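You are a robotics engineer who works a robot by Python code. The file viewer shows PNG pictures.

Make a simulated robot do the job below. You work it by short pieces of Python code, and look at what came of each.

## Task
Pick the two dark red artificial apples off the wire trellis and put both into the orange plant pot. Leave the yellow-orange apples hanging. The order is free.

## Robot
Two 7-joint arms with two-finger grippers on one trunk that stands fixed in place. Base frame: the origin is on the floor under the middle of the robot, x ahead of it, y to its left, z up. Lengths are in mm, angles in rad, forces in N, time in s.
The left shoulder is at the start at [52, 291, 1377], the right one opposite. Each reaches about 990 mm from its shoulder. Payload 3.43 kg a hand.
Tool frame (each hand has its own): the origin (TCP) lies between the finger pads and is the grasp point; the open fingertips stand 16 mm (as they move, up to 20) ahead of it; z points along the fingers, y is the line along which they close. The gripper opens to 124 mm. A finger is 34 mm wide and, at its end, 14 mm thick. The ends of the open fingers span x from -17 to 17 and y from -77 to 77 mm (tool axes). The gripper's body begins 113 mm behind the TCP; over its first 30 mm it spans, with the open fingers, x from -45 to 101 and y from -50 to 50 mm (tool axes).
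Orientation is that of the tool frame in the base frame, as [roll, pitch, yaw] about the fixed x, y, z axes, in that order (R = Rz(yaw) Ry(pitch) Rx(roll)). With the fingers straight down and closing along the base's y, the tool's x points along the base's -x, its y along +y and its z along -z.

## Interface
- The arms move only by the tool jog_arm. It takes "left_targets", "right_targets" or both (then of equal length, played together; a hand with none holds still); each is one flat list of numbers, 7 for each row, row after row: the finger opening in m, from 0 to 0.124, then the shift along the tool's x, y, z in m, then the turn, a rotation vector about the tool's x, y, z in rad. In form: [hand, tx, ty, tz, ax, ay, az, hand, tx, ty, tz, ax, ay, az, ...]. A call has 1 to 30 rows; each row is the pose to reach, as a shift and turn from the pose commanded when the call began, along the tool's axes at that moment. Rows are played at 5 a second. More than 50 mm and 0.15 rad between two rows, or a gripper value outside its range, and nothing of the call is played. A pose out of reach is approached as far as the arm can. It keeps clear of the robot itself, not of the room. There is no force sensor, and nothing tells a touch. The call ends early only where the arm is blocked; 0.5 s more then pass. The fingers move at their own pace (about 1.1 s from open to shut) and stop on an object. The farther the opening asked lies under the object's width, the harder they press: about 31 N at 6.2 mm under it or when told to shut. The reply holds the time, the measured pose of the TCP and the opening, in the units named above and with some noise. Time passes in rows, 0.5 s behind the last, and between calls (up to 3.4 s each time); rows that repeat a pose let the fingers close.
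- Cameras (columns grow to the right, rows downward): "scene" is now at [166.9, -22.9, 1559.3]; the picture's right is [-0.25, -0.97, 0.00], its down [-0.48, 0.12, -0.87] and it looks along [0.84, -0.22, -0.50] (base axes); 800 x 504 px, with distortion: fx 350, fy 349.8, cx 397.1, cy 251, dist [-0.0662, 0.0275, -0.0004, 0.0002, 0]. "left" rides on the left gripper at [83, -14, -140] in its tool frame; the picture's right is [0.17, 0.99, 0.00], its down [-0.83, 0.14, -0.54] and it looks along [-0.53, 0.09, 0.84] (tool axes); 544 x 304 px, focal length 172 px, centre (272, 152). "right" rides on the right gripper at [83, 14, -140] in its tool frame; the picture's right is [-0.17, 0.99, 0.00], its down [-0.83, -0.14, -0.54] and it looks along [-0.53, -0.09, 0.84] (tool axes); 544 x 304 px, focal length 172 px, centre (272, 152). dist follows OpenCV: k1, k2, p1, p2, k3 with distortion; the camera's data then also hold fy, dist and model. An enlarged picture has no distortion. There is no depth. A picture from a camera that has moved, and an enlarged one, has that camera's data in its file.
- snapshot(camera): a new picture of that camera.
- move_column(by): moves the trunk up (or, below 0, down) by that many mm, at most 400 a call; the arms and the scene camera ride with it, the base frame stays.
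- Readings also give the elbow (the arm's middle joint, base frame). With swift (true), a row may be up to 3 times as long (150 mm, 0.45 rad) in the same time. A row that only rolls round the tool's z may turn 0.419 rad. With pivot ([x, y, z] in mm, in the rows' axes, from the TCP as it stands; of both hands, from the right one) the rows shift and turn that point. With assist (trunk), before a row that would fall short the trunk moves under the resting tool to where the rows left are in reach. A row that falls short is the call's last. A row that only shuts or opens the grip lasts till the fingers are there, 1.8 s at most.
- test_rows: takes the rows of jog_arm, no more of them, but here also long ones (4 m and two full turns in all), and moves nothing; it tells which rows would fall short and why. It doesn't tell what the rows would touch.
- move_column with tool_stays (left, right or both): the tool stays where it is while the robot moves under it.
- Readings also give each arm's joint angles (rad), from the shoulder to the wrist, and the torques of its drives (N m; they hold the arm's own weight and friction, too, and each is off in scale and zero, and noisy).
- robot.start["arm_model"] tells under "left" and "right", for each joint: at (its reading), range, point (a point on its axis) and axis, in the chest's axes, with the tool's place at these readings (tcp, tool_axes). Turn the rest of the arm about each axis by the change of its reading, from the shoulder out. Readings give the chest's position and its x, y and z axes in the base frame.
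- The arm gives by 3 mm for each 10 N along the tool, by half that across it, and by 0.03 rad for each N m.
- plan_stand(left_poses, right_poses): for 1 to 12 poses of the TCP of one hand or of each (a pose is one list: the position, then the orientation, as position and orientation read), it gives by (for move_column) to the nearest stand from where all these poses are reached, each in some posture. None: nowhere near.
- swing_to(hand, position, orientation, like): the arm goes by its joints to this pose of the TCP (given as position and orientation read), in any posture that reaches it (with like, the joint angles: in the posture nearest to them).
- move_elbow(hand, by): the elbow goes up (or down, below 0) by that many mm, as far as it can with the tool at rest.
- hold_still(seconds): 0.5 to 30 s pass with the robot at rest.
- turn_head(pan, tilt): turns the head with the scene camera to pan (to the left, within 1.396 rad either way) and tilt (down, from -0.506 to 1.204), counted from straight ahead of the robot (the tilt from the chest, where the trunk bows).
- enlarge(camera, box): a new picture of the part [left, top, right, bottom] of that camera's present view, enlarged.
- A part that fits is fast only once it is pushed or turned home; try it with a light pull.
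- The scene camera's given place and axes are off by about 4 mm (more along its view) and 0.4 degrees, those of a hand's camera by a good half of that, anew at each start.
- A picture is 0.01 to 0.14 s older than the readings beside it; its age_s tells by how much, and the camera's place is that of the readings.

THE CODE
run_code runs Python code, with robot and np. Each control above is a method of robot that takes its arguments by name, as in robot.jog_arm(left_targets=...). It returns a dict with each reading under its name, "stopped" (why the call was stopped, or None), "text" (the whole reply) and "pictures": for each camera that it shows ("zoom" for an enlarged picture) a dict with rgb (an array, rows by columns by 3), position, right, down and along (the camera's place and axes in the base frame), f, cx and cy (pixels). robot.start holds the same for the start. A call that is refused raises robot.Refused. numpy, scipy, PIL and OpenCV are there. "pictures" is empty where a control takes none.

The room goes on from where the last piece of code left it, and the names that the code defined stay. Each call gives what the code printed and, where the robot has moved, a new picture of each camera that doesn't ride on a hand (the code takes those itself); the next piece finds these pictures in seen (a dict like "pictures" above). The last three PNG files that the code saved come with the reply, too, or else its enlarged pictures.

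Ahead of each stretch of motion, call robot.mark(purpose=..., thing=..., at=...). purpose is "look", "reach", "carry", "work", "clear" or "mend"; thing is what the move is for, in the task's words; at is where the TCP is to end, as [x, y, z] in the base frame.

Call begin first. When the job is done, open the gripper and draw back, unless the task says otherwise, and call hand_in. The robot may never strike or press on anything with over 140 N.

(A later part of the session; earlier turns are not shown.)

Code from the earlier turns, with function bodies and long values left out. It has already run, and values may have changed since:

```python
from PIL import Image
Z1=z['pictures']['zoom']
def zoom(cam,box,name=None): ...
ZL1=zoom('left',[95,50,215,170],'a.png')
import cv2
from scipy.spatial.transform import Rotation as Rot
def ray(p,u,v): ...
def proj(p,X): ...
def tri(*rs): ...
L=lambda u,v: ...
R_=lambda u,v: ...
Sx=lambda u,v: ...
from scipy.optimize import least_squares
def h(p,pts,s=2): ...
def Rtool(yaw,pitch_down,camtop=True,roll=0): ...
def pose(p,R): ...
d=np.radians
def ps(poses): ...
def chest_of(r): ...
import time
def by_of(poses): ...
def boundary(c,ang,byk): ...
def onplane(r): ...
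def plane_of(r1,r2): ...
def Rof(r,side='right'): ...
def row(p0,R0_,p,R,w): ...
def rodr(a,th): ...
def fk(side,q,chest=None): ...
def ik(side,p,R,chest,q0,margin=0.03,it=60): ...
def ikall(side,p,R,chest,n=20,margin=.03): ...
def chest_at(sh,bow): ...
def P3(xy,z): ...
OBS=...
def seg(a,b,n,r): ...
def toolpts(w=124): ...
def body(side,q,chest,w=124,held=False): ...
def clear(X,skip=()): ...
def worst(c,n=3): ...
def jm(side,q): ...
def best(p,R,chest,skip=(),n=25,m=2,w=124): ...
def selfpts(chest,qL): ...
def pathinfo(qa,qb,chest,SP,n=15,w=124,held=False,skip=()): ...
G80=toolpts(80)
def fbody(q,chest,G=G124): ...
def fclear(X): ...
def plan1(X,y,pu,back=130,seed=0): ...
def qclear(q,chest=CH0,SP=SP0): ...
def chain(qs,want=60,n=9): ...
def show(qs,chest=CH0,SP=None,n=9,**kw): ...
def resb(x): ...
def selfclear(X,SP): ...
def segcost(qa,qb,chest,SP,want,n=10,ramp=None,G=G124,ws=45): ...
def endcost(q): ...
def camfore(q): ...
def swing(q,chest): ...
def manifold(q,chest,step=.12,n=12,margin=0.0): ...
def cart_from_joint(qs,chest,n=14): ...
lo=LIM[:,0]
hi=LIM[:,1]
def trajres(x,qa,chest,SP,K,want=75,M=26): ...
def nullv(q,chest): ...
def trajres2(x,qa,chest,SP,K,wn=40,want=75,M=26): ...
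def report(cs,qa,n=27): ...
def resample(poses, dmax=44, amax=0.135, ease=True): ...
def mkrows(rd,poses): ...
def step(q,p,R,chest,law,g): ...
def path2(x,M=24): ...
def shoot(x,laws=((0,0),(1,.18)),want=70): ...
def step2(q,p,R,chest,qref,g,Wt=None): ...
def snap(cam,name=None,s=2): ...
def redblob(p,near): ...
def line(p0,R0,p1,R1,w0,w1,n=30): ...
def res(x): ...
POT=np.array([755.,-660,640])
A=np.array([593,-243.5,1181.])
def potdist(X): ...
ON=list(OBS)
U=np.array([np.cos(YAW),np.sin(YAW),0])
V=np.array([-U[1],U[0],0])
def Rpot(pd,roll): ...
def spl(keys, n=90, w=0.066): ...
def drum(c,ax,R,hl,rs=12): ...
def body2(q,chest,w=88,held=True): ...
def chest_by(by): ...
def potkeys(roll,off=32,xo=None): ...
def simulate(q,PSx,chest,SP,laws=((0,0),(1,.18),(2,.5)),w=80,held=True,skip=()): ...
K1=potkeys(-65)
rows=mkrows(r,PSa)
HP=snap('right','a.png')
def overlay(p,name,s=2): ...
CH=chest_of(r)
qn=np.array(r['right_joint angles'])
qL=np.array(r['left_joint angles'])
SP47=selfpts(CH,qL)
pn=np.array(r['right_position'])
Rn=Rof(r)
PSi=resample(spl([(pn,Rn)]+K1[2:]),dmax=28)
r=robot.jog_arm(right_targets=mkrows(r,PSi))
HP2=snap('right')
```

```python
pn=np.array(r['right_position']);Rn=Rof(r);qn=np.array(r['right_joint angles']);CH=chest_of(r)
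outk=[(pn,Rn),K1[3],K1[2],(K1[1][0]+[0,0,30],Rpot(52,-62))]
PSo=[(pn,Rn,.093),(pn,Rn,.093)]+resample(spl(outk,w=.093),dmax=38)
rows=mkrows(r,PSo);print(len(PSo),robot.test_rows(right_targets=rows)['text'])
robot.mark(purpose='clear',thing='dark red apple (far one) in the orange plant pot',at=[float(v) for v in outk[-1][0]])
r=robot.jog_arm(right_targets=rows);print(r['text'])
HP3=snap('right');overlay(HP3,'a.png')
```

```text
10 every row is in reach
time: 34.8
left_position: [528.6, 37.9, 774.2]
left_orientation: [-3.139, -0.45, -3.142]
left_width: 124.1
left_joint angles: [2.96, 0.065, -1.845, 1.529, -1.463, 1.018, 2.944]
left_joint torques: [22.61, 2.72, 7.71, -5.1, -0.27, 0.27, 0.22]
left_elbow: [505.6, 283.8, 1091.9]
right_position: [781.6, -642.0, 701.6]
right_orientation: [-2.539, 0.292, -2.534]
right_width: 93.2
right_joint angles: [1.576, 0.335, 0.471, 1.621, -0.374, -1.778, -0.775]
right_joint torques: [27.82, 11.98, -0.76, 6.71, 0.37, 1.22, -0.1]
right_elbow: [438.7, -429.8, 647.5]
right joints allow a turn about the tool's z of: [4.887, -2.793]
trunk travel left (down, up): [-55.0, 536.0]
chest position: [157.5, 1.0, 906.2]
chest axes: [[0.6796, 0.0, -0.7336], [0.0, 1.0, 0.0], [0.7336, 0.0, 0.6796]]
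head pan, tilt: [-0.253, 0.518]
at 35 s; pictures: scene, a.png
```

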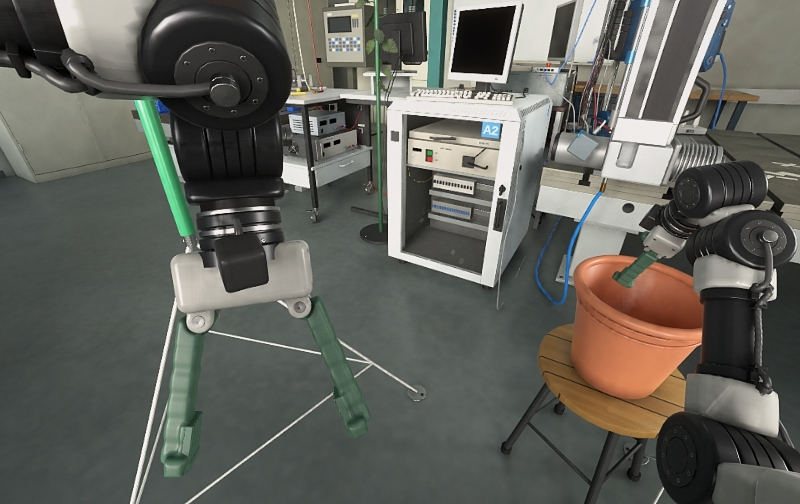

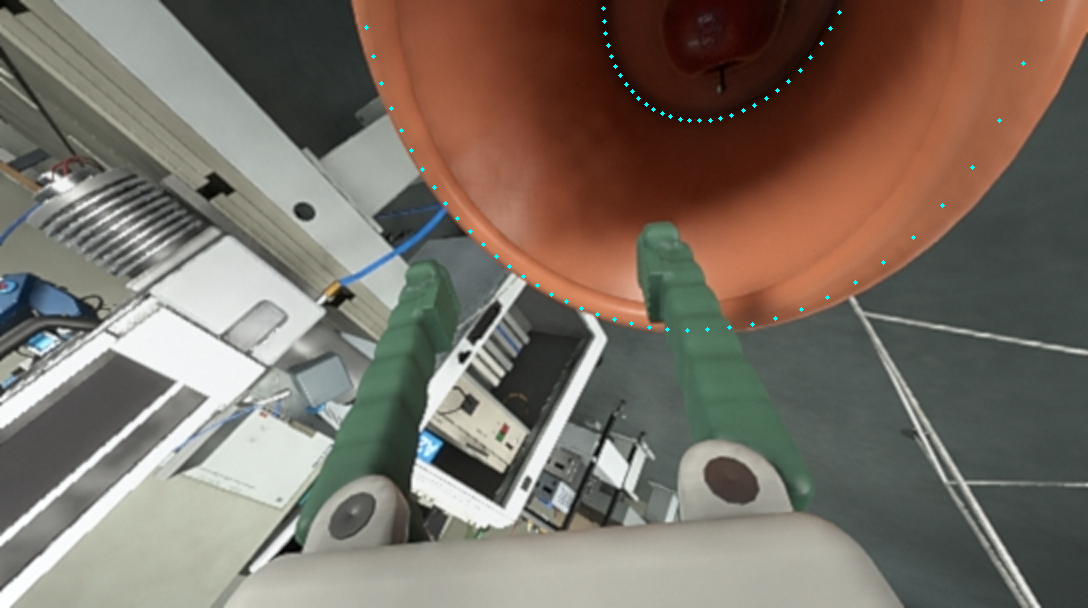

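```python
o,dd=ray(HP3,362,8);A1=o+dd*(452-o[2])/dd[2];print(A1,(A1-POT)@U,(A1-POT)@V)
o,dd=ray(HP3,360,44);print('stem',o+dd*(452-o[2])/dd[2])
pn=np.array(r['right_position']);Rn=Rof(r);qn=np.array(r['right_joint angles']);CH=chest_of(r);SP47=selfpts(CH,qL)
AG=A+[0,0,5]
for yaw,pu,roll in((0,72,0),(-20,72,0),(20,70,-20),(40,55,0)):
    RgA=Rtool(d(yaw),d(-pu),False,d(roll));pre=AG-RgA[:,2]*110
    keys=[(pn,Rn),(np.array([815,-575,790.]),Rtool(d(-25),d(25),False,d(-40))),(np.array([790,-400,950.]),Rtool(d(-12+yaw/2),d(-25),False,d(-12))),(pre,RgA)]
    PSr=resample(spl(keys,w=.124));print(yaw,pu,roll,len(PSr))
    Qs=simulate(qn,PSr+resample(line(pre,RgA,AG,RgA,.124,.124),dmax=50),CH,SP47,w=124,held=False,skip=('A',))
```

```text
elbow')  legR2 26 jm0.26| legR2 19 jm0.26| legR2 26 jm0.26|
[ 648. -284. 1041.] [ 1.33  0.33 -0.61  2.3   0.87 -0.05 -0.49] pot (215, 'elbow')  legR2 27 jm0.22| legR2 18 jm0.22| legR2 27 jm0.22|
[ 613. -263. 1058.] [ 1.33  0.31 -0.63  2.34  0.82  0.04 -0.52] pot (215, 'elbow')  legR2 30 jm0.18| legR2 19 jm0.18| legR2 30 jm0.18|
[ 579. -242. 1073.] [ 1.33  0.29 -0.66  2.37  0.77  0.12 -0.55] pot (213, 'elbow')  legR2 37 jm0.14| legR2 24 jm0.14| legR2 37 jm0.14|
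[ 561. -232. 1081.] [ 1.33  0.27 -0.66  2.39  0.74  0.15 -0.57] pot (212, 'elbow')  legR2 42 jm0.13| legR2 28 jm0.13| legR2 42 jm0.13|
[ 566. -234. 1099.] [ 1.37  0.25 -0.63  2.38  0.71  0.1  -0.57] pot (202, 'elbow')  legR2 59 jm0.14| legR2 45 jm0.14| legR2 59 jm0.14|
[ 577. -238. 1134.] [ 1.46  0.22 -0.58  2.35  0.68  0.01 -0.55] pot (187, 'elbow')  lowwire 77 jm0.17| lowwire 77 jm0.16| lowwire 77 jm0.17|
[ 588. -242. 1169.] [ 1.56  0.2  -0.53  2.31  0.66 -0.07 -0.53] pot (177, 'elbow')  lowwire 46 jm0.21| lowwire 46 jm0.20| lowwire 46 jm0.21|
[ 593. -244. 1186.] [ 1.6   0.18 -0.51  2.29  0.64 -0.11 -0.52] pot (175, 'elbow')  lowwire 33 jm0.23| lowwire 33 jm0.22| lowwire 33 jm0.23|
20 70 -20 21
[ 786. -635.  712.] [ 1.56  0.32  0.46  1.66 -0.34 -1.75 -0.76] pot (40, 'hand')  legR2 72 jm0.26| legR2 71 jm0.26| legR2 72 jm0.26|
[ 794. -621.  732.] [ 1.54  0.3   0.44  1.74 -0.29 -1.68 -0.72] pot (44, 'hand')  legR2 68 jm0.32| legR2 66 jm0.33| legR2 68 jm0.32|
[ 801. -606.  752.] [ 1.5   0.3   0.41  1.8  -0.24 -1.6  -0.66] pot (52, 'hand')  legR2 59 jm0.40| legR2 57 jm0.40| legR2 59 jm0.40|
[ 809. -590.  772.] [ 1.47  0.3   0.36  1.86 -0.18 -1.52 -0.58] pot (70, 'hand')  legR2 48 jm0.49| legR2 47 jm0.49| legR2 48 jm0.49|
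[ 816. -573.  792.] [ 1.44  0.3   0.31  1.91 -0.13 -1.43 -0.51] pot (94, 'hand')  legR2 37 jm0.58| legR2 38 jm0.57| legR2 37 jm0.58|
[ 822. -554.  813.] [ 1.42  0.28  0.29  1.95 -0.09 -1.34 -0.46] pot (117, 'cam')  legR2 32 jm0.57| legR2 35 jm0.56| legR2 32 jm0.57|
[ 826. -533.  833.] [ 1.41  0.22  0.31  1.98 -0.09 -1.25 -0.44] pot (123, 'cam')  legR2 34 jm0.53| legR2 41 jm0.53| legR2 35 jm0.53|
[ 829. -513.  852.] [ 1.41  0.14  0.36  2.01 -0.17 -1.15 -0.4 ] pot (131, 'cam')  legR2 47 jm0.50| legR2 55 jm0.50| legR2 48 jm0.50|
[ 829. -491.  871.] [ 1.41  0.07  0.42  2.03 -0.28 -1.06 -0.32] pot (140, 'cam')  legR2 65 jm0.48| legR2 70 jm0.47| legR2 67 jm0.48|
[ 826. -470.  890.] [ 1.4   0.04  0.44  2.06 -0.37 -0.95 -0.22] pot (150, 'cam')  legR2 79 jm0.42| legR2 72 jm0.44| legR2 81 jm0.41|
[ 820. -448.  909.] [ 1.37  0.04  0.43  2.08 -0.42 -0.83 -0.11] pot (160, 'cam')  legR2 86 jm0.38| legR2 64 jm0.44| legR2 87 jm0.37|
[ 809. -426.  927.] [ 1.34  0.05  0.4   2.1  -0.42 -0.71 -0.03] pot (171, 'cam')  legR2 88 jm0.35| legR2 51 jm0.41| legR2 88 jm0.35|
[ 793. -404.  947.] [ 1.3   0.06  0.36  2.13 -0.39 -0.59  0.02] pot (184, 'cam')  legR2 90 jm0.31| legR2 38 jm0.38| legR2 87 jm0.32|
[ 771. -381.  966.] [ 1.26  0.06  0.31  2.17 -0.34 -0.47  0.06] pot (202, 'cam')  legR2 93 jm0.28| legR2 26 jm0.35| legR2 86 jm0.30|
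[ 743. -359.  987.] [ 1.22  0.06  0.27  2.21 -0.29 -0.36  0.07] pot (217, 'w5')  legR2 98 jm0.24| legR2 18 jm0.30| legR2 86 jm0.27|
[ 712. -338. 1006.] [ 1.19  0.06  0.22  2.26 -0.24 -0.26  0.07] pot (232, 'w5')  legR2 104 jm0.20| legR2 14 jm0.25| legR2 86 jm0.25|
[ 679. -318. 1024.] [ 1.16  0.06  0.17  2.31 -0.19 -0.18  0.06] pot (248, 'w5')  self 98 jm0.16| legR2 9 jm0.21| legR2 85 jm0.21|
[ 645. -300. 1041.] [ 1.14  0.06  0.12  2.35 -0.15 -0.1   0.04] pot (265, 'w5')  self 90 jm0.13| legR2 5 jm0.16| legR2 86 jm0.16|
[ 610. -282. 1058.] [ 1.13  0.06  0.06  2.4  -0.1  -0.04  0.02] pot (282, 'w5')  self 83 jm0.09| legR2 4 jm0.12| legR2 87 jm0.12|
[ 575. -265. 1074.] [ 1.13  0.06  0.    2.44 -0.07  0.02  0.  ] pot (300, 'w5')  self 77 jm0.06| legR2 6 jm0.08| legR2 88 jm0.08|
[ 558. -256. 1083.] [ 1.13  0.07 -0.04  2.46 -0.04  0.05 -0.01] pot (309, 'w5')  self 73 jm0.04| legR2 5 jm0.06| legR2 84 jm0.06|
[ 564. -254. 1100.] [ 1.2   0.09 -0.07  2.44 -0.   -0.   -0.01] pot (306, 'elbow')  self 76 jm0.04| legR2 11 jm0.07| legR2 85 jm0.07|
[ 575. -250. 1134.] [ 1.32  0.1  -0.1   2.41  0.02 -0.09 -0.01] pot (286, 'elbow')  lowwire 77 jm0.04| legR2 48 jm0.10| lowwire 77 jm0.10|
[ 587. -246. 1169.] [ 1.44  0.11 -0.12  2.36  0.05 -0.16 -0.01] pot (262, 'elbow')  lowwire 52 jm0.04| lowwire 52 jm0.15| lowwire 52 jm0.15|
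[ 593. -244. 1186.] [ 1.5   0.12 -0.14  2.34  0.07 -0.19 -0.  ] pot (245, 'elbow')  lowwire 44 jm0.04| lowwire 44 jm0.18| lowwire 44 jm0.18|
40 55 0 22
[ 786. -635.  712.] [ 1.56  0.32  0.46  1.66 -0.34 -1.75 -0.76] pot (40, 'hand')  legR2 72 jm0.26| legR2 71 jm0.26| legR2 72 jm0.26|
[ 793. -621.  732.] [ 1.54  0.3   0.44  1.74 -0.29 -1.68 -0.72] pot (45, 'hand')  legR2 68 jm0.32| legR2 66 jm0.32| legR2 68 jm0.32|
[ 801. -606.  752.] [ 1.5   0.3   0.41  1.8  -0.24 -1.61 -0.65] pot (53, 'hand')  legR2 60 jm0.40| legR2 58 jm0.40| legR2 60 jm0.40|
[ 809. -590.  772.] [ 1.47  0.3   0.36  1.86 -0.18 -1.53 -0.58] pot (70, 'hand')  legR2 48 jm0.48| legR2 47 jm0.48| legR2 48 jm0.48|
[ 816. -573.  792.] [ 1.44  0.3   0.31  1.91 -0.13 -1.43 -0.51] pot (94, 'hand')  legR2 37 jm0.57| legR2 38 jm0.57| legR2 37 jm0.57|
[ 822. -555.  811.] [ 1.41  0.28  0.29  1.95 -0.1  -1.33 -0.47] pot (115, 'cam')  legR2 31 jm0.57| legR2 35 jm0.57| legR2 31 jm0.57|
[ 827. -535.  830.] [ 1.41  0.21  0.33  1.98 -0.12 -1.23 -0.45] pot (119, 'cam')  legR2 34 jm0.54| legR2 42 jm0.54| legR2 35 jm0.54|
[ 831. -515.  848.] [ 1.42  0.11  0.41  2.   -0.23 -1.13 -0.42] pot (123, 'cam')  legR2 52 jm0.52| legR2 61 jm0.51| legR2 52 jm0.51|
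[ 832. -495.  865.] [ 1.43  0.04  0.49  2.01 -0.4  -1.03 -0.33] pot (130, 'cam')  legR2 75 jm0.45| legR2 79 jm0.44| legR2 76 jm0.45|
[ 831. -476.  882.] [ 1.42  0.02  0.53  2.02 -0.54 -0.92 -0.19] pot (138, 'cam')  legR2 91 jm0.40| legR2 82 jm0.42| legR2 92 jm0.39|
[ 826. -456.  898.] [ 1.4   0.04  0.53  2.03 -0.62 -0.8  -0.05] pot (145, 'cam')  legR2 97 jm0.37| legR2 72 jm0.44| legR2 98 jm0.37|
[ 818. -437.  915.] [ 1.38  0.07  0.51  2.04 -0.66 -0.68  0.08] pot (153, 'cam')  legR2 99 jm0.36| legR2 57 jm0.47| legR2 98 jm0.36|
[ 806. -418.  933.] [ 1.35  0.1   0.49  2.06 -0.68 -0.56  0.19] pot (163, 'cam')  legR2 99 jm0.36| legR2 41 jm0.46| legR2 97 jm0.36|
[ 789. -399.  951.] [ 1.32  0.14  0.46  2.08 -0.68 -0.45  0.31] pot (171, 'w5')  legR2 98 jm0.36| legR2 25 jm0.43| legR2 95 jm0.36|
[ 765. -380.  971.] [ 1.29  0.17  0.44  2.13 -0.67 -0.36  0.43] pot (179, 'w5')  legR2 98 jm0.35| legR2 10 jm0.39| legR2 93 jm0.36|
[ 736. -362.  991.] [ 1.27  0.2   0.42  2.18 -0.64 -0.28  0.56] pot (192, 'w5')  legR2 98 jm0.35| legR2 -2 jm0.33| legR2 91 jm0.35|
[ 703. -346. 1012.] [ 1.24  0.24  0.41  2.25 -0.61 -0.22  0.69] pot (209, 'w5')  legR2 98 jm0.28| legR2 -9 jm0.27| legR2 90 jm0.28|
[ 669. -331. 1031.] [ 1.21  0.26  0.39  2.32 -0.57 -0.17  0.81] pot (227, 'w5')  legR2 100 jm0.21| legR2 -19 jm0.20| legR2 90 jm0.21|
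[ 634. -317. 1050.] [ 1.19  0.29  0.37  2.39 -0.51 -0.14  0.92] pot (245, 'w5')  legR2 102 jm0.13| legR2 -30 jm0.13| legR2 90 jm0.13|
[ 598. -303. 1068.] [ 1.18  0.31  0.35  2.45 -0.46 -0.13  1.01] pot (264, 'w5')  self 102 jm0.06| legR2 -37 jm0.06| legR2 93 jm0.06|
[ 563. -290. 1087.] [ 1.18  0.33  0.32  2.52 -0.39 -0.12  1.1 ] pot (279, 'fore')  self 90 jm-0.01| legR2 -40 jm-0.01| self 91 jm-0.01|
[ 545. -284. 1096.] [ 1.17  0.35  0.3   2.55 -0.34 -0.12  1.13] pot (283, 'fore')  self 84 jm-0.05| legR2 -44 jm-0.04| self 84 jm-0.05|
[ 553. -277. 1111.] [ 1.24  0.39  0.23  2.53 -0.3  -0.17  1.12] pot (271, 'upper')  self 88 jm-0.03| legR2 -24 jm-0.02| self 88 jm-0.03|
[ 569. -264. 1141.] [ 1.37  0.41  0.14  2.48 -0.27 -0.26  1.11] pot (231, 'upper')  lowwire 94 jm0.03| legR2 14 jm0.03| lowwire 94 jm0.03|
[ 585. -250. 1171.] [ 1.5   0.42  0.05  2.43 -0.25 -0.33  1.09] pot (200, 'upper')  lowwire 72 jm0.09| legR2 49 jm0.09| lowwire 72 jm0.09|
[ 593. -244. 1186.] [ 1.56  0.43 -0.    2.39 -0.22 -0.35  1.09] pot (188, 'elbow')  lowwire 63 jm0.12| lowwire 63 jm0.12| lowwire 63 jm0.12|
at 35 s; pictures: none, as the robot has not moved
```

```python
print(A1,(A1-POT)@U,(A1-POT)@V)
iA=ON.index('A');iW=ON.index('lowwire')
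def Rg_of(x): return Rtool(x[0],-x[1],False,x[2])
def pathA(x,M=20):
    RgA=Rg_of(x[:3]);pre=AG-RgA[:,2]*105
    k1=(x[3:6]*300,Rtool(x[6],-x[7],False,x[8]));k2=(x[9:12]*300,Rtool(x[12],-x[13],False,x[14]))
    return spl([(pn,Rn),k1,k2,(pre,RgA)],M,.124),RgA,pre
def shootA(x,laws=((0,0),(1,.15))):
    P,RgA,pre=pathA(x);P=P+[(pre+(AG-pre)*s,RgA,.124) for s in(.33,.66,1)]
    Pp=np.array([p[0] for p in P]);Rr=Rot.from_matrix([p[1] for p in P]);dr=(Rr[1:]*Rr[:-1].inv()).as_rotvec()
    res=[np.diff(Pp,axis=0).ravel()/60,dr.ravel()*5,np.diff(Pp,2,axis=0).ravel()/60,[RgA[2,1]*10]]
    for law,g in laws:
        q=qn.copy()
        for i,(p,R,_) in enumerate(P[1:]):
            q=step(q,p,R,CH,law,g);X,_,_=fbody(q,CH);cl=fclear(X)
            if i>=len(P)-5: cl[iA]=99
            else: cl[iA]+=25
            cl[iW]+=38
            res.append([max(0,68-cl.min())/6,max(0,50-selfclear(X,SP47))/8,max(0,40-potdist(X[15:]).min())/6]);res.append((np.maximum(0,lo+.22-q)+np.maximum(0,q-hi+.22))*15)
    return np.concatenate(res)
resA=[];t0=time.time()
for ini in ([0,d(95),0, 850/300,-560/300,830/300,d(-25),d(-25),d(-40), 830/300,-370/300,1000/300,d(-5),d(30),d(-10)],
            [d(-20),d(80),0, 850/300,-530/300,830/300,d(-25),d(-25),d(-40), 830/300,-330/300,1000/300,d(-15),d(30),d(-10)]):
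    fa=least_squares(shootA,ini,max_nfev=25,diff_step=None);resA.append((fa.cost,fa.x));print(fa.cost,np.degrees(fa.x[:3]),time.time()-t0)
resA.sort(key=lambda a:a[0]);P,RgA,preA=pathA(resA[0][1],90);print(RgA)
PSr=resample(P);print(len(PSr));Qs=simulate(qn,PSr+resample(line(preA,RgA,AG,RgA,.124,.124),dmax=50),CH,SP47,w=124,held=False,skip=('A',))
```

```text
[ 743.987 -642.898  452.   ] -18.477584000795368 8.50671810076851
8.008117578574836 [-22.833  90.938 -23.106] 9.892865896224976
9.215060441856446 [-43.453  76.347   9.32 ] 18.9917573928833
[[ 0.695  0.719 -0.015]
 [-0.719  0.695  0.006]
 [ 0.015  0.006  1.   ]]
21
[ 781. -626.  716.] [ 1.57  0.3   0.48  1.69 -0.35 -1.78 -0.79] pot (38, 'hand')  legR2 76 jm0.23| legR2 75 jm0.23| legR2 76 jm0.23|
[ 781. -595.  744.] [ 1.55  0.24  0.48  1.82 -0.32 -1.76 -0.8 ] pot (45, 'hand')  legR2 83 jm0.25| legR2 80 jm0.25| legR2 83 jm0.25|
[ 780. -564.  772.] [ 1.53  0.18  0.47  1.94 -0.28 -1.72 -0.81] pot (69, 'hand')  legR2 91 jm0.28| legR2 85 jm0.28| legR2 90 jm0.28|
[ 779. -533.  800.] [ 1.51  0.12  0.46  2.04 -0.25 -1.67 -0.81] pot (102, 'hand')  legR2 98 jm0.34| legR2 89 jm0.34| legR2 97 jm0.34|
[ 778. -504.  825.] [ 1.49  0.07  0.44  2.12 -0.22 -1.59 -0.82] pot (136, 'hand')  legR2 103 jm0.40| legR2 92 jm0.40| legR2 102 jm0.40|
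[ 777. -477.  848.] [ 1.46  0.01  0.41  2.18 -0.19 -1.49 -0.83] pot (170, 'hand')  legR2 105 jm0.33| legR2 95 jm0.33| legR2 104 jm0.33|
[ 775. -453.  870.] [ 1.43 -0.05  0.4   2.23 -0.18 -1.38 -0.85] pot (181, 'cam')  legR2 101 jm0.28| legR2 103 jm0.28| legR2 101 jm0.28|
[ 773. -430.  890.] [ 1.41 -0.14  0.42  2.27 -0.22 -1.25 -0.86] pot (189, 'cam')  legR2 83 jm0.25| self 120 jm0.25| legR2 84 jm0.25|
[ 769. -408.  909.] [ 1.38 -0.2   0.43  2.29 -0.29 -1.1  -0.83] pot (198, 'cam')  legR2 68 jm0.22| self 109 jm0.20| legR2 70 jm0.22|
[ 764. -388.  926.] [ 1.32 -0.19  0.37  2.3  -0.27 -0.94 -0.79] pot (207, 'cam')  legR2 68 jm0.22| self 108 jm0.21| legR2 68 jm0.22|
[ 757. -369.  943.] [ 1.27 -0.18  0.31  2.3  -0.22 -0.77 -0.78] pot (216, 'cam')  legR2 71 jm0.22| legR2 99 jm0.22| legR2 67 jm0.22|
[ 748. -352.  959.] [ 1.23 -0.16  0.24  2.28 -0.18 -0.6  -0.78] pot (225, 'cam')  legR2 75 jm0.23| legR2 86 jm0.23| legR2 66 jm0.23|
[ 737. -335.  975.] [ 1.2  -0.14  0.19  2.27 -0.13 -0.43 -0.79] pot (234, 'cam')  legR2 77 jm0.25| legR2 75 jm0.25| legR2 63 jm0.25|
[ 724. -320.  990.] [ 1.17 -0.12  0.13  2.24 -0.09 -0.27 -0.8 ] pot (243, 'cam')  legR2 80 jm0.23| legR2 66 jm0.27| legR2 61 jm0.27|
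[ 709. -307. 1005.] [ 1.16 -0.1   0.08  2.22 -0.06 -0.11 -0.81] pot (254, 'cam')  legR2 84 jm0.22| legR2 59 jm0.30| legR2 60 jm0.30|
[ 691. -294. 1019.] [ 1.16 -0.08  0.03  2.19 -0.02  0.05 -0.82] pot (266, 'cam')  legR2 87 jm0.22| legR2 53 jm0.32| legR2 59 jm0.30|
[ 671. -282. 1033.] [ 1.18 -0.06 -0.02  2.16  0.01  0.19 -0.83] pot (280, 'cam')  legR2 90 jm0.21| legR2 50 jm0.34| legR2 59 jm0.31|
[ 650. -271. 1047.] [ 1.2  -0.04 -0.06  2.14  0.04  0.32 -0.85] pot (283, 'w5')  legR2 93 jm0.21| legR2 48 jm0.36| legR2 60 jm0.32|
[ 628. -260. 1061.] [ 1.23 -0.02 -0.1   2.11  0.06  0.45 -0.86] pot (285, 'w5')  legR2 96 jm0.22| legR2 48 jm0.39| legR2 62 jm0.33|
[ 606. -249. 1074.] [ 1.27  0.   -0.14  2.09  0.08  0.56 -0.87] pot (287, 'w5')  legR2 100 jm0.23| legR2 54 jm0.41| legR2 67 jm0.34|
[ 595. -244. 1081.] [ 1.29  0.02 -0.16  2.07  0.1   0.62 -0.88] pot (289, 'w5')  legR2 102 jm0.23| legR2 59 jm0.42| legR2 71 jm0.35|
[ 594. -244. 1099.] [ 1.33  0.03 -0.17  2.08  0.13  0.57 -0.87] pot (295, 'w5')  self 107 jm0.23| legR2 69 jm0.43| legR2 81 jm0.35|
[ 594. -244. 1134.] [ 1.41  0.04 -0.19  2.09  0.14  0.49 -0.87] pot (288, 'elbow')  lowwire 80 jm0.22| lowwire 80 jm0.43| lowwire 80 jm0.35|
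[ 593. -244. 1169.] [ 1.5   0.05 -0.19  2.08  0.16  0.41 -0.86] pot (268, 'elbow')  lowwire 45 jm0.22| lowwire 45 jm0.43| lowwire 45 jm0.35|
[ 593. -244. 1186.] [ 1.54  0.06 -0.2   2.08  0.18  0.37 -0.86] pot (257, 'elbow')  lowwire 28 jm0.22| lowwire 28 jm0.43| lowwire 28 jm0.35|
at 35 s; pictures: none, as the robot has not moved
```

```python
PSr=[(p,R,float(np.interp(i,[1,5],[.093,.124]))) for i,(p,R,w) in enumerate(PSr)]
rows=mkrows(r,PSr);tt=robot.test_rows(right_targets=rows)['text'];print(tt)
if tt.startswith('every'):
    robot.mark(purpose='reach',thing='dark red apple (near one)',at=[float(v) for v in AG])
    r=robot.jog_arm(right_targets=rows);print(r['text'])
    HA=snap('right','a.png');print(proj(HA,A))
```

```text
every row is in reach
time: 42.4
left_position: [528.6, 37.5, 774.4]
left_orientation: [-3.139, -0.45, -3.142]
left_width: 124.1
left_joint angles: [2.96, 0.063, -1.843, 1.527, -1.464, 1.018, 2.944]
left_joint torques: [22.44, 3.02, 7.68, -4.92, -0.31, 0.32, 0.23]
left_elbow: [502.4, 285.1, 1092.6]
right_position: [594.7, -243.5, 1081.2]
right_orientation: [0.007, -0.011, -0.801]
right_width: 123.9
right_joint angles: [1.281, -0.168, 0.026, 2.073, -0.202, 0.611, -0.967]
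right_joint torques: [22.39, -3.75, -0.94, 5.17, 0.1, 0.08, -0.1]
right_elbow: [367.0, -229.1, 564.7]
right joints allow a turn about the tool's z of: [0.698, -2.094]
trunk travel left (down, up): [-55.0, 536.0]
chest position: [157.5, 1.0, 906.1]
chest axes: [[0.6796, 0.0, -0.7336], [0.0, 1.0, 0.0], [0.7336, 0.0, 0.6796]]
head pan, tilt: [-0.253, 0.518]
[[271.154 110.43 ]]
at 42 s; pictures: scene, a.png
```

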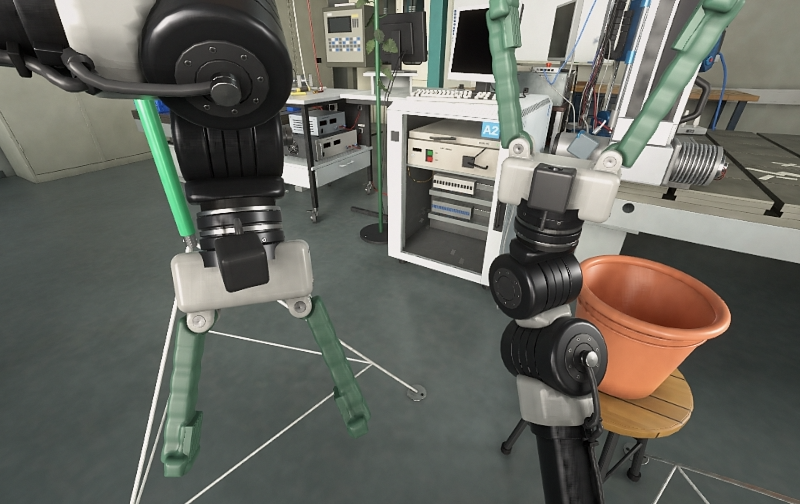

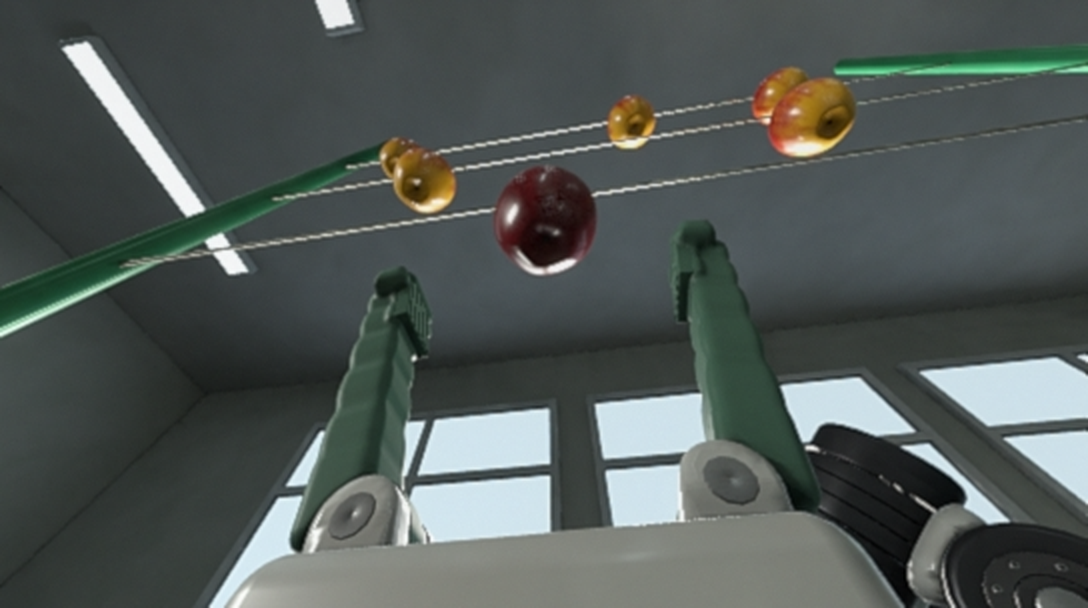

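```python
X,e=tri(ray(HA,272.8,109.8),ray(Z1,396,287),ray(ZL1,259,215));print(X,e)
o,dd=ray(HA,272.8,109.8);Xh=o+dd*(1181-o[2])/dd[2];print(Xh)
AG=np.array([*(.6*Xh[:2]+.4*X[:2]),1188.])
pn=np.array(r['right_position']);Rn=Rof(r)
PSg=resample(line(pn,Rn,AG,RgA,.124,.124),dmax=30)+[(AG,RgA,.124),(AG,RgA,.064),(AG,RgA,.064)]
rows=mkrows(r,PSg);tt=robot.test_rows(right_targets=rows)['text'];print(tt)
if tt.startswith('every') and np.linalg.norm(Xh-A)<8:
    r=robot.jog_arm(right_targets=rows);print(r['text']);HA2=snap('right','a.png')
```

```text
[ 594.293 -244.016 1179.385] [2.001 1.379 2.349]
[ 595.153 -242.168 1181.   ]
every row is in reach
time: 45.1
left_position: [528.6, 37.4, 774.4]
left_orientation: [-3.139, -0.45, -3.142]
left_width: 124.1
left_joint angles: [2.96, 0.063, -1.843, 1.527, -1.464, 1.018, 2.944]
left_joint torques: [22.66, 2.29, 7.63, -5.22, -0.38, 0.36, 0.17]
left_elbow: [502.4, 285.1, 1092.6]
right_position: [594.6, -243.4, 1187.2]
right_orientation: [0.012, -0.021, -0.801]
right_width: 72.9
right_joint angles: [1.532, -0.178, 0.033, 2.065, -0.18, 0.38, -0.956]
right_joint torques: [25.29, -3.75, -0.77, 4.17, 0.21, -0.13, -0.14]
right_elbow: [442.2, -224.1, 626.0]
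right joints allow a turn about the tool's z of: [1.745, -2.094]
trunk travel left (down, up): [-55.0, 536.0]
chest position: [157.5, 1.0, 906.1]
chest axes: [[0.6796, 0.0, -0.7336], [0.0, 1.0, 0.0], [0.7336, 0.0, 0.6796]]
head pan, tilt: [-0.253, 0.518]
at 45 s; pictures: scene, a.png
```

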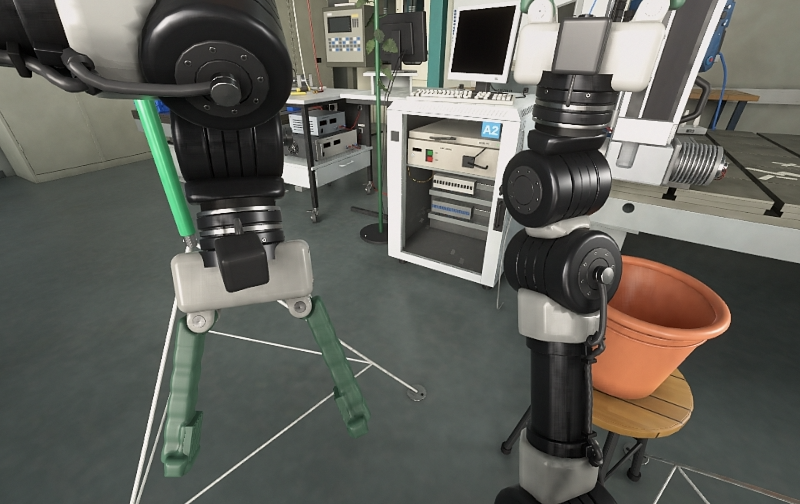

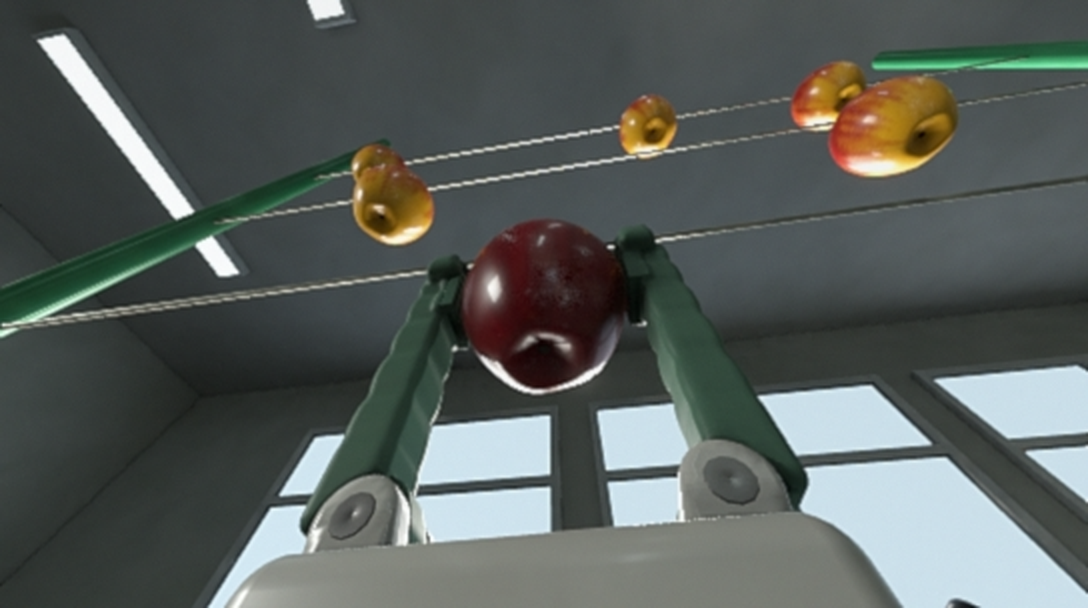

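```python
pn=np.array(r['right_position']);Rn=Rof(r)
robot.mark(purpose='work',thing='dark red apple (near one)',at=[float(v) for v in pn-[0,0,45]])
rows=mkrows(r,[(pn-[0,0,dz],Rn,.064) for dz in (3,7,12,18,25,34,45)])
r=robot.jog_arm(right_targets=rows);print(r['text'])
HA3=snap('right','a.png')
```

```text
time: 47.3
left_position: [528.6, 37.5, 774.4]
left_orientation: [-3.139, -0.45, -3.142]
left_width: 124.1
left_joint angles: [2.96, 0.063, -1.843, 1.527, -1.464, 1.018, 2.944]
left_joint torques: [22.62, 1.99, 7.57, -5.19, -0.31, 0.32, 0.2]
left_elbow: [502.4, 285.1, 1092.6]
right_position: [593.4, -241.7, 1143.3]
right_orientation: [0.01, -0.021, -0.801]
right_width: 72.9
right_joint angles: [1.424, -0.169, 0.026, 2.079, -0.185, 0.475, -0.958]
right_joint torques: [25.13, -3.98, -1.23, 4.36, 0.16, 0.05, -0.17]
right_elbow: [412.6, -229.2, 598.4]
right joints allow a turn about the tool's z of: [1.047, -2.094]
trunk travel left (down, up): [-55.0, 536.0]
chest position: [157.5, 1.0, 906.1]
chest axes: [[0.6796, 0.0, -0.7336], [0.0, 1.0, 0.0], [0.7336, 0.0, 0.6796]]
head pan, tilt: [-0.253, 0.518]
at 47 s; pictures: scene, a.png
```

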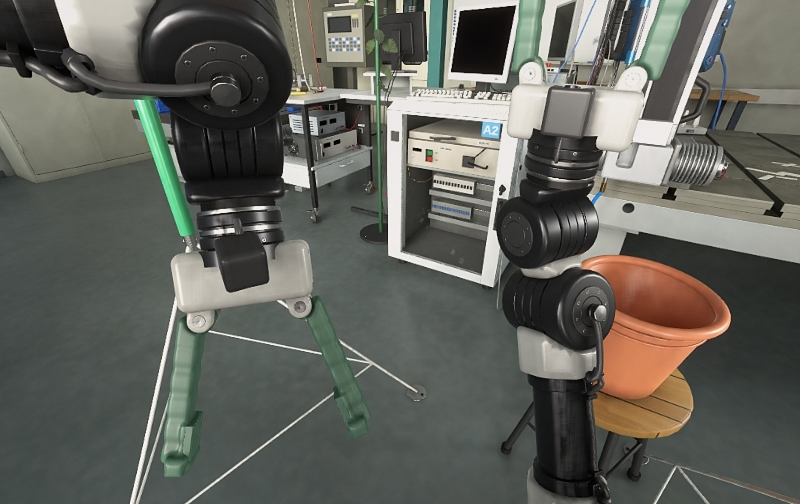

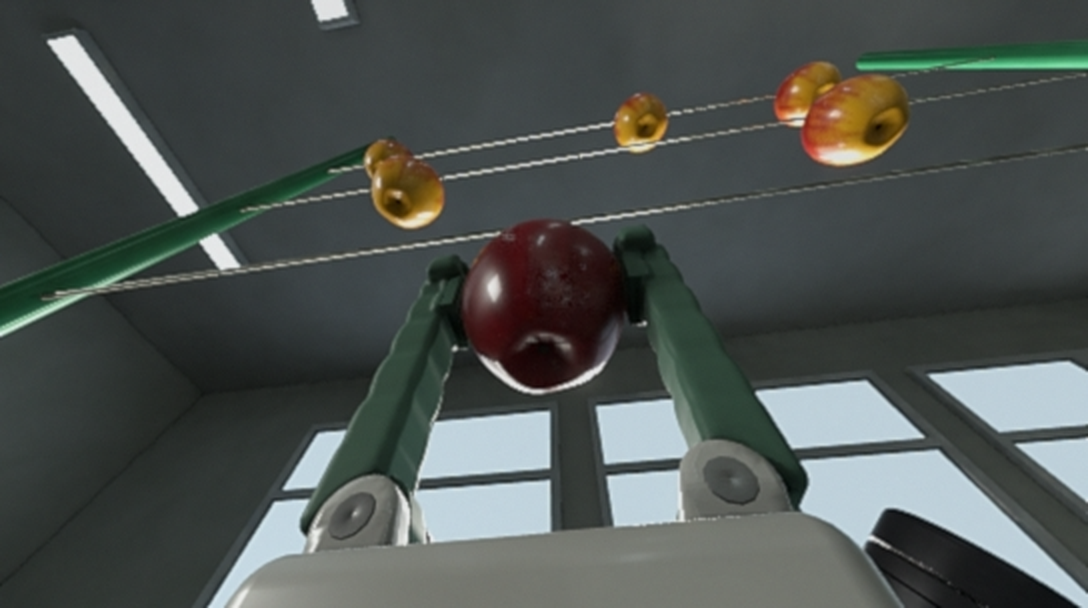

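```python
pn=np.array(r['right_position']);Rn=Rof(r);qn=np.array(r['right_joint angles']);CH=chest_of(r)
OBS.pop('A',None)
OA=np.array([v[0] for v in OBS.values()]);OB=np.array([v[1] for v in OBS.values()]);OR=np.array([v[2] for v in OBS.values()]);ON=list(OBS);iW=ON.index('lowwire')
roll2=15
Rp=Rpot(90,roll2);xo2=-Rp[:,0].copy();xo2[2]=0;xo2/=np.linalg.norm(xo2);c2=POT+xo2*38;print(xo2@U,xo2@V)
def at(z,du=0): p=c2+U*du;p[2]=z;return p
tail=[(at(720,0),Rpot(54,roll2)),(at(630,8),Rpot(66,roll2)),(at(565,6),Rpot(77,roll2))]
def pathC(x,M=22):
    k1=(x[0:3]*300,Rtool(x[3],-x[4],False,x[5]));k2=(x[6:9]*300,Rtool(x[9],-x[10],False,x[11]))
    return spl([(pn,Rn),k1,k2]+tail,M,.064)
def shootC(x,laws=((0,0),(1,.08))):
    P=pathC(x)
    Pp=np.array([p[0] for p in P]);Rr=Rot.from_matrix([p[1] for p in P]);dr=(Rr[1:]*Rr[:-1].inv()).as_rotvec()
    res=[np.diff(Pp,axis=0).ravel()/60,dr.ravel()*5,np.diff(Pp,2,axis=0).ravel()/60]
    for law,g in laws:
        q=qn.copy()
        for i,(p,R,_) in enumerate(P[1:]):
            q=step(q,p,R,CH,law,g);X,t,_=fbody(q,CH,G80);X=np.vstack([X,np.r_[t,45]]);cl=fclear(X);cl[iW]+=25
            res.append([max(0,72-cl.min())/6,max(0,50-selfclear(X,SP47))/8,max(0,(40 if p[2]>700 else 20)-potdist(X[15:]).min())/6]);res.append((np.maximum(0,lo+.22-q)+np.maximum(0,q-hi+.22))*15)
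    return np.concatenate(res)
ini=[760/300,-340/300,1010/300,d(-20),d(40),d(-15),810/300,-520/300,850/300,d(-25),d(-20),d(0)]
fc=least_squares(shootC,ini,max_nfev=25);print(fc.cost)
Pc=pathC(fc.x,140)
# slower inside the pot
i0=next(i for i,p in enumerate(Pc) if p[0][2]<690)
PSc=resample(Pc);print(len(PSc));Qs=simulate(qn,PSc,CH,SP47,laws=((0,0),(1,.08),(2,.5)),w=76)
print('last part');simulate(Qs[0],resample(spl([tail[-1],(at(515,2),Rpot(84,roll2)),(at(470),Rpot(88,roll2))]),dmax=25),CH,SP47,laws=((0,0),(1,.08)),w=90)
rows=mkrows(r,PSc);print(robot.test_rows(right_targets=rows)['text'])
```

```text
0.9659258262890684 -0.25881904510252085
15.681915147395943
31
[ 608. -257. 1138.] [ 1.43 -0.15  0.04  2.04 -0.15  0.5  -0.97] pot (304, 'w5')  lowwire 58 jm0.24| lowwire 58 jm0.25| lowwire 58 jm0.25|
[ 636. -289. 1126.] [ 1.45 -0.13  0.07  1.95 -0.1   0.57 -1.  ] pot (281, 'w5')  lowwire 85 jm0.25| lowwire 85 jm0.27| lowwire 85 jm0.28|
[ 664. -320. 1115.] [ 1.48 -0.11  0.11  1.86 -0.04  0.64 -1.03] pot (258, 'w5')  lowwire 119 jm0.26| lowwire 119 jm0.29| lowwire 119 jm0.30|
[ 692. -352. 1103.] [ 1.52 -0.09  0.14  1.75  0.01  0.72 -1.06] pot (237, 'w5')  self 125 jm0.28| self 129 jm0.31| self 130 jm0.32|
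[ 719. -384. 1091.] [ 1.56 -0.08  0.17  1.62  0.07  0.79 -1.08] pot (218, 'w5')  self 129 jm0.29| self 134 jm0.33| self 134 jm0.33|
[ 746. -416. 1079.] [ 1.62 -0.07  0.21  1.49  0.13  0.87 -1.1 ] pot (205, 'w5')  self 133 jm0.30| self 137 jm0.33| self 137 jm0.33|
[ 772. -449. 1065.] [ 1.7  -0.08  0.27  1.34  0.19  0.95 -1.12] pot (198, 'w5')  self 136 jm0.29| self 139 jm0.32| self 139 jm0.32|
[ 796. -481. 1052.] [ 1.78 -0.1   0.35  1.18  0.26  1.03 -1.13] pot (197, 'w6')  self 138 jm0.28| self 140 jm0.30| self 140 jm0.30|
[ 815. -509. 1038.] [ 1.88 -0.13  0.45  1.03  0.31  1.1  -1.13] pot (200, 'w6')  self 139 jm0.26| self 141 jm0.28| self 141 jm0.28|
[ 830. -534. 1026.] [ 1.99 -0.14  0.57  0.89  0.36  1.17 -1.13] pot (196, 'cam')  self 142 jm0.25| self 143 jm0.26| self 143 jm0.26|
[ 843. -556. 1013.] [ 2.1  -0.14  0.71  0.74  0.39  1.24 -1.14] pot (192, 'cam')  self 146 jm0.25| self 147 jm0.26| self 147 jm0.26|
[ 853. -577. 1001.] [ 2.2  -0.12  0.86  0.6   0.4   1.3  -1.17] pot (191, 'cam')  self 152 jm0.27| self 153 jm0.28| self 153 jm0.28|
[ 861. -595.  988.] [ 2.29 -0.09  1.02  0.47  0.38  1.36 -1.21] pot (193, 'cam')  self 159 jm0.31| self 161 jm0.31| self 161 jm0.32|
[ 867. -612.  975.] [ 2.37 -0.04  1.17  0.35  0.35  1.4  -1.28] pot (196, 'cam')  self 167 jm0.34| self 168 jm0.32| self 169 jm0.29|
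[ 870. -627.  962.] [ 2.42 -0.01  1.31  0.29  0.3   1.41 -1.36] pot (199, 'cam')  poleR 167 jm0.26| poleR 167 jm0.25| poleR 166 jm0.23|
[ 872. -641.  948.] [ 2.46 -0.    1.42  0.31  0.32  1.36 -1.4 ] pot (201, 'cam')  poleR 165 jm0.26| poleR 166 jm0.27| poleR 166 jm0.27|
[ 872. -653.  934.] [ 2.5  -0.02  1.5   0.38  0.4   1.28 -1.38] pot (203, 'cam')  self 165 jm0.33| self 163 jm0.35| self 163 jm0.35|
[ 870. -664.  918.] [ 2.54 -0.05  1.55  0.49  0.49  1.16 -1.36] pot (204, 'cam')  self 157 jm0.37| self 155 jm0.35| self 155 jm0.36|
[ 866. -673.  902.] [ 2.58 -0.08  1.57  0.61  0.58  1.01 -1.36] pot (204, 'cam')  self 149 jm0.34| self 146 jm0.32| self 147 jm0.33|
[ 860. -681.  885.] [ 2.6  -0.11  1.57  0.74  0.66  0.84 -1.37] pot (203, 'cam')  self 142 jm0.31| self 138 jm0.30| self 140 jm0.30|
[ 851. -686.  867.] [ 2.62 -0.13  1.56  0.88  0.73  0.66 -1.42] pot (188, 'apple')  self 135 jm0.28| self 131 jm0.27| self 133 jm0.28|
[ 841. -690.  848.] [ 2.63 -0.15  1.54  1.02  0.79  0.46 -1.5 ] pot (171, 'apple')  self 130 jm0.26| self 127 jm0.25| self 128 jm0.25|
[ 829. -691.  829.] [ 2.64 -0.16  1.53  1.15  0.85  0.28 -1.6 ] pot (155, 'apple')  self 127 jm0.25| self 124 jm0.24| self 126 jm0.24|
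[ 815. -691.  809.] [ 2.64 -0.16  1.53  1.26  0.91  0.1  -1.72] pot (139, 'apple')  self 127 jm0.25| self 124 jm0.25| self 126 jm0.25|
[ 802. -690.  788.] [ 2.65 -0.13  1.55  1.35  0.99 -0.05 -1.86] pot (124, 'apple')  self 132 jm0.27| self 129 jm0.27| self 131 jm0.27|
[ 788. -688.  759.] [ 2.65 -0.08  1.57  1.4   1.07 -0.18 -2.01] pot (105, 'apple')  self 142 jm0.32| self 140 jm0.32| self 141 jm0.32|
[ 781. -688.  718.] [ 2.62 -0.    1.61  1.36  1.15 -0.22 -2.1 ] pot (77, 'apple')  self 159 jm0.29| self 157 jm0.32| self 158 jm0.30|
[ 783. -690.  674.] [ 2.58  0.06  1.65  1.23  1.16 -0.17 -2.05] pot (47, 'hand')  poleR 155 jm0.28| poleR 155 jm0.30| poleR 155 jm0.29|
[ 787. -692.  631.] [ 2.53  0.15  1.69  1.04  1.18 -0.07 -1.94] pot (34, 'apple')  poleR 141 jm0.27| poleR 141 jm0.29| poleR 141 jm0.29|
[ 787. -692.  587.] [ 2.48  0.28  1.77  0.75  1.22  0.08 -1.81] pot (28, 'apple')  poleR 116 jm0.24| poleR 116 jm0.25| poleR 116 jm0.26|
[ 786. -691.  565.] [ 2.44  0.4   1.85  0.51  1.24  0.2  -1.71] pot (26, 'apple')  poleR 91 jm0.21| poleR 91 jm0.22| poleR 92 jm0.24|
last part
[ 785. -691.  553.] [ 2.41  0.51  1.99  0.29  1.25  0.35 -1.64] pot (22, 'hand')  poleR 67 jm0.22| poleR 67 jm0.22|
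[ 783. -690.  529.] [ 2.32  0.62  2.62  0.14  1.05  0.91 -1.89] pot (21, 'hand')  poleR 46 jm-0.08| poleR 47 jm-0.06|
[ 782. -689.  506.] [ 2.36  0.6   2.78  0.32  0.75  0.99 -2.19] pot (19, 'hand')  poleR 57 jm-0.23| poleR 59 jm-0.22|
[ 781. -688.  482.] [ 2.28  0.6   3.    0.26  0.48  1.12 -2.45] pot (16, 'hand')  poleR 59 jm-0.44| poleR 60 jm-0.44|
[ 781. -688.  470.] [ 2.23  0.59  3.14  0.21  0.25  1.18 -2.66] pot (15, 'hand')  poleR 64 jm-0.58| poleR 64 jm-0.58|
Traceback (most recent call last):
  File "code56", line 29, in <module>
    rows=mkrows(r,PSc);print(robot.test_rows(right_targets=rows)['text'])
                             ~~~~~~~~~~~~~~~^^^^^^^^^^^^^^^^^^^^
Refused: targets must be a list of 7 to 210 entries
at 47 s; pictures: none, as the robot has not moved
```

```python
roll2=0
xo2=U.copy();c2=POT+xo2*38
tail=[(at(720,0),Rpot(54,roll2)),(at(630,8),Rpot(66,roll2)),(at(565,6),Rpot(77,roll2))]
def shootC(x,laws=((0,0),(1,.08))):
    P=pathC(x)
    Pp=np.array([p[0] for p in P]);Rr=Rot.from_matrix([p[1] for p in P]);dr=(Rr[1:]*Rr[:-1].inv()).as_rotvec()
    res=[np.diff(Pp,axis=0).ravel()/60,dr.ravel()*5,np.diff(Pp,2,axis=0).ravel()/60]
    for law,g in laws:
        q=qn.copy()
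        for i,(p,R,_) in enumerate(P[1:]):
            q=step(q,p,R,CH,law,g);X,t,_=fbody(q,CH,G80);X=np.vstack([X,np.r_[t,45]]);cl=fclear(X);cl[iW]+=25
            res.append([max(0,64-cl.min())/6,max(0,50-selfclear(X,SP47))/8,max(0,(40 if p[2]>700 else 20)-potdist(X[15:]).min())/6,max(0,abs(q[2])-.65)*20]);res.append((np.maximum(0,lo+.2-q)+np.maximum(0,q-hi+.2))*15)
    return np.concatenate(res)
ini=[740/300,-340/300,1000/300,d(-20),d(35),d(-25),790/300,-520/300,830/300,d(-25),d(-30),d(-25)]
fc=least_squares(shootC,ini,max_nfev=25);print(fc.cost)
Pc=pathC(fc.x,140)
PSc=resample(Pc);print(len(PSc));Qs=simulate(qn,PSc,CH,SP47,laws=((0,0),(1,.08),(2,.5)),w=76)
print('last part');simulate(Qs[0],resample(spl([tail[-1],(at(515,2),Rpot(83,roll2)),(at(475),Rpot(87,roll2))]),dmax=25),CH,SP47,laws=((0,0),(1,.08)),w=90)
rows=mkrows(r,PSc[:30]);print(robot.test_rows(right_targets=rows)['text'])
```

```text
129.73770275980388
29
[ 600. -245. 1139.] [ 1.4  -0.17  0.02  2.11 -0.16  0.41 -0.93] pot (318, 'w5')  lowwire 54 jm0.21| lowwire 54 jm0.23| lowwire 54 jm0.23|
[ 613. -251. 1131.] [ 1.36 -0.18  0.01  2.16 -0.12  0.27 -0.88] pot (322, 'w5')  lowwire 65 jm0.19| lowwire 65 jm0.22| lowwire 65 jm0.23|
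[ 627. -258. 1123.] [ 1.34 -0.18  0.01  2.22 -0.1   0.12 -0.82] pot (325, 'w5')  lowwire 76 jm0.18| lowwire 76 jm0.22| lowwire 76 jm0.24|
[ 641. -267. 1114.] [ 1.32 -0.17  0.02  2.26 -0.08 -0.03 -0.75] pot (324, 'w5')  lowwire 90 jm0.18| lowwire 90 jm0.23| lowwire 90 jm0.25|
[ 657. -277. 1104.] [ 1.32 -0.14  0.03  2.3  -0.07 -0.18 -0.66] pot (321, 'w5')  self 101 jm0.19| legR2 102 jm0.21| legR2 93 jm0.21|
[ 675. -290. 1092.] [ 1.33 -0.1   0.05  2.32 -0.06 -0.34 -0.57] pot (314, 'w5')  self 106 jm0.19| legR2 92 jm0.19| legR2 83 jm0.19|
[ 696. -306. 1077.] [ 1.34 -0.05  0.07  2.33 -0.06 -0.49 -0.48] pot (304, 'w5')  legR2 111 jm0.19| legR2 82 jm0.19| legR2 75 jm0.19|
[ 722. -328. 1059.] [ 1.37  0.    0.09  2.31 -0.05 -0.62 -0.4 ] pot (291, 'w5')  legR2 107 jm0.21| legR2 77 jm0.21| legR2 73 jm0.20|
[ 751. -353. 1039.] [ 1.39  0.03  0.11  2.26 -0.03 -0.72 -0.38] pot (279, 'w5')  legR2 112 jm0.25| legR2 78 jm0.25| legR2 78 jm0.25|
[ 779. -380. 1019.] [ 1.42  0.03  0.12  2.2   0.04 -0.79 -0.44] pot (263, 'cam')  self 124 jm0.29| legR2 87 jm0.31| legR2 90 jm0.31|
[ 806. -406.  999.] [ 1.46  0.02  0.12  2.13  0.17 -0.82 -0.56] pot (245, 'cam')  self 121 jm0.26| legR2 102 jm0.39| legR2 108 jm0.39|
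[ 832. -434.  979.] [ 1.5   0.01  0.11  2.03  0.33 -0.83 -0.69] pot (229, 'cam')  self 120 jm0.24| legR2 118 jm0.41| legR2 127 jm0.37|
[ 858. -461.  958.] [ 1.56  0.01  0.09  1.92  0.5  -0.82 -0.81] pot (213, 'cam')  self 122 jm0.24| legR2 135 jm0.41| self 139 jm0.37|
[ 883. -490.  937.] [ 1.62  0.02  0.07  1.79  0.65 -0.78 -0.89] pot (197, 'cam')  self 126 jm0.25| self 149 jm0.42| self 143 jm0.38|
[ 907. -519.  916.] [ 1.69  0.04  0.05  1.63  0.78 -0.73 -0.94] pot (183, 'cam')  self 132 jm0.27| self 153 jm0.44| self 147 jm0.39|
[ 929. -548.  893.] [ 1.77  0.05  0.05  1.44  0.87 -0.68 -0.95] pot (169, 'cam')  self 138 jm0.29| self 157 jm0.45| self 152 jm0.40|
[ 948. -579.  870.] [ 1.87  0.06  0.05  1.22  0.95 -0.62 -0.93] pot (157, 'cam')  self 147 jm0.32| self 162 jm0.46| self 157 jm0.41|
[ 963. -609.  846.] [ 1.99  0.07  0.07  0.95  1.   -0.55 -0.88] pot (145, 'cam')  self 156 jm0.37| poleR 165 jm0.47| self 164 jm0.44|
[ 971. -640.  821.] [ 2.14  0.1   0.11  0.61  1.01 -0.49 -0.78] pot (134, 'cam')  poleR 169 jm0.43| poleR 161 jm0.46| poleR 164 jm0.46|
[ 966. -668.  796.] [ 2.34  0.16  0.12  0.19  0.98 -0.44 -0.61] pot (121, 'cam')  poleR 149 jm0.11| poleR 151 jm0.16| poleR 151 jm0.12|
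[ 938. -686.  776.] [ 2.28  0.14  0.42  0.43  1.07 -0.42 -0.94] pot (106, 'apple')  poleR 119 jm-0.21| poleR 150 jm0.39| poleR 156 jm0.41|
[ 898. -690.  765.] [ 2.16  0.12  0.47  0.81  1.2  -0.64 -1.22] pot (86, 'apple')  poleR 76 jm-0.56| poleR 153 jm0.27| poleR 162 jm0.32|
[ 855. -688.  757.] [ 2.12  0.13  0.5   1.01  1.35 -0.84 -1.45] pot (79, 'apple')  poleR 23 jm-0.82| poleR 151 jm0.12| poleR 163 jm0.18|
[ 814. -684.  744.] [ 2.1   0.17  0.54  1.14  1.58 -0.99 -1.73] pot (82, 'apple')  poleR -22 jm-1.01| poleR 144 jm-0.11| poleR 159 jm0.01|
[ 785. -680.  715.] [ 2.1   0.21  0.6   1.14  1.75 -1.06 -1.96] pot (76, 'apple')  poleR -45 jm-1.07| poleR 136 jm-0.29| poleR 152 jm-0.12|
[ 786. -682.  672.] [ 2.09  0.23  0.64  1.01  1.68 -1.05 -1.88] pot (50, 'apple')  poleR -32 jm-0.96| poleR 132 jm-0.22| poleR 147 jm-0.06|
[ 794. -685.  630.] [ 2.11  0.26  0.67  0.82  1.55 -1.01 -1.71] pot (33, 'apple')  poleR -2 jm-0.78| poleR 126 jm-0.09| poleR 138 jm0.01|
[ 794. -684.  586.] [ 2.16  0.33  0.71  0.53  1.43 -0.96 -1.53] pot (27, 'apple')  poleR 32 jm-0.53| poleR 112 jm0.04| poleR 115 jm0.06|
[ 792. -684.  565.] [ 2.21  0.39  0.71  0.31  1.33 -0.93 -1.38] pot (26, 'apple')  poleR 54 jm-0.37| poleR 99 jm0.14| poleR 85 jm0.11|
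last part
[ 791. -683.  554.] [ 2.41  0.56  0.66 -0.25  1.01 -0.77 -0.98] pot (23, 'hand')  poleR 62 jm-0.29| poleR 62 jm-0.29|
[ 790. -682.  531.] [ 2.29  0.49  0.54 -0.07  0.99 -0.98 -0.96] pot (21, 'hand')  poleR 79 jm-0.11| poleR 79 jm-0.10|
[ 788. -681.  509.] [ 2.17  0.46  0.39  0.07  0.85 -1.2  -0.81] pot (19, 'hand')  poleR 86 jm0.02| poleR 87 jm0.04|
[ 787. -681.  486.] [ 2.08  0.47  0.3   0.14  0.6  -1.31 -0.57] pot (17, 'hand')  poleR 85 jm0.08| poleR 86 jm0.10|
[ 787. -680.  475.] [ 2.04  0.48  0.26  0.18  0.42 -1.36 -0.39] pot (16, 'hand')  poleR 82 jm0.12| poleR 83 jm0.14|
every row is in reach
at 47 s; pictures: scene
```

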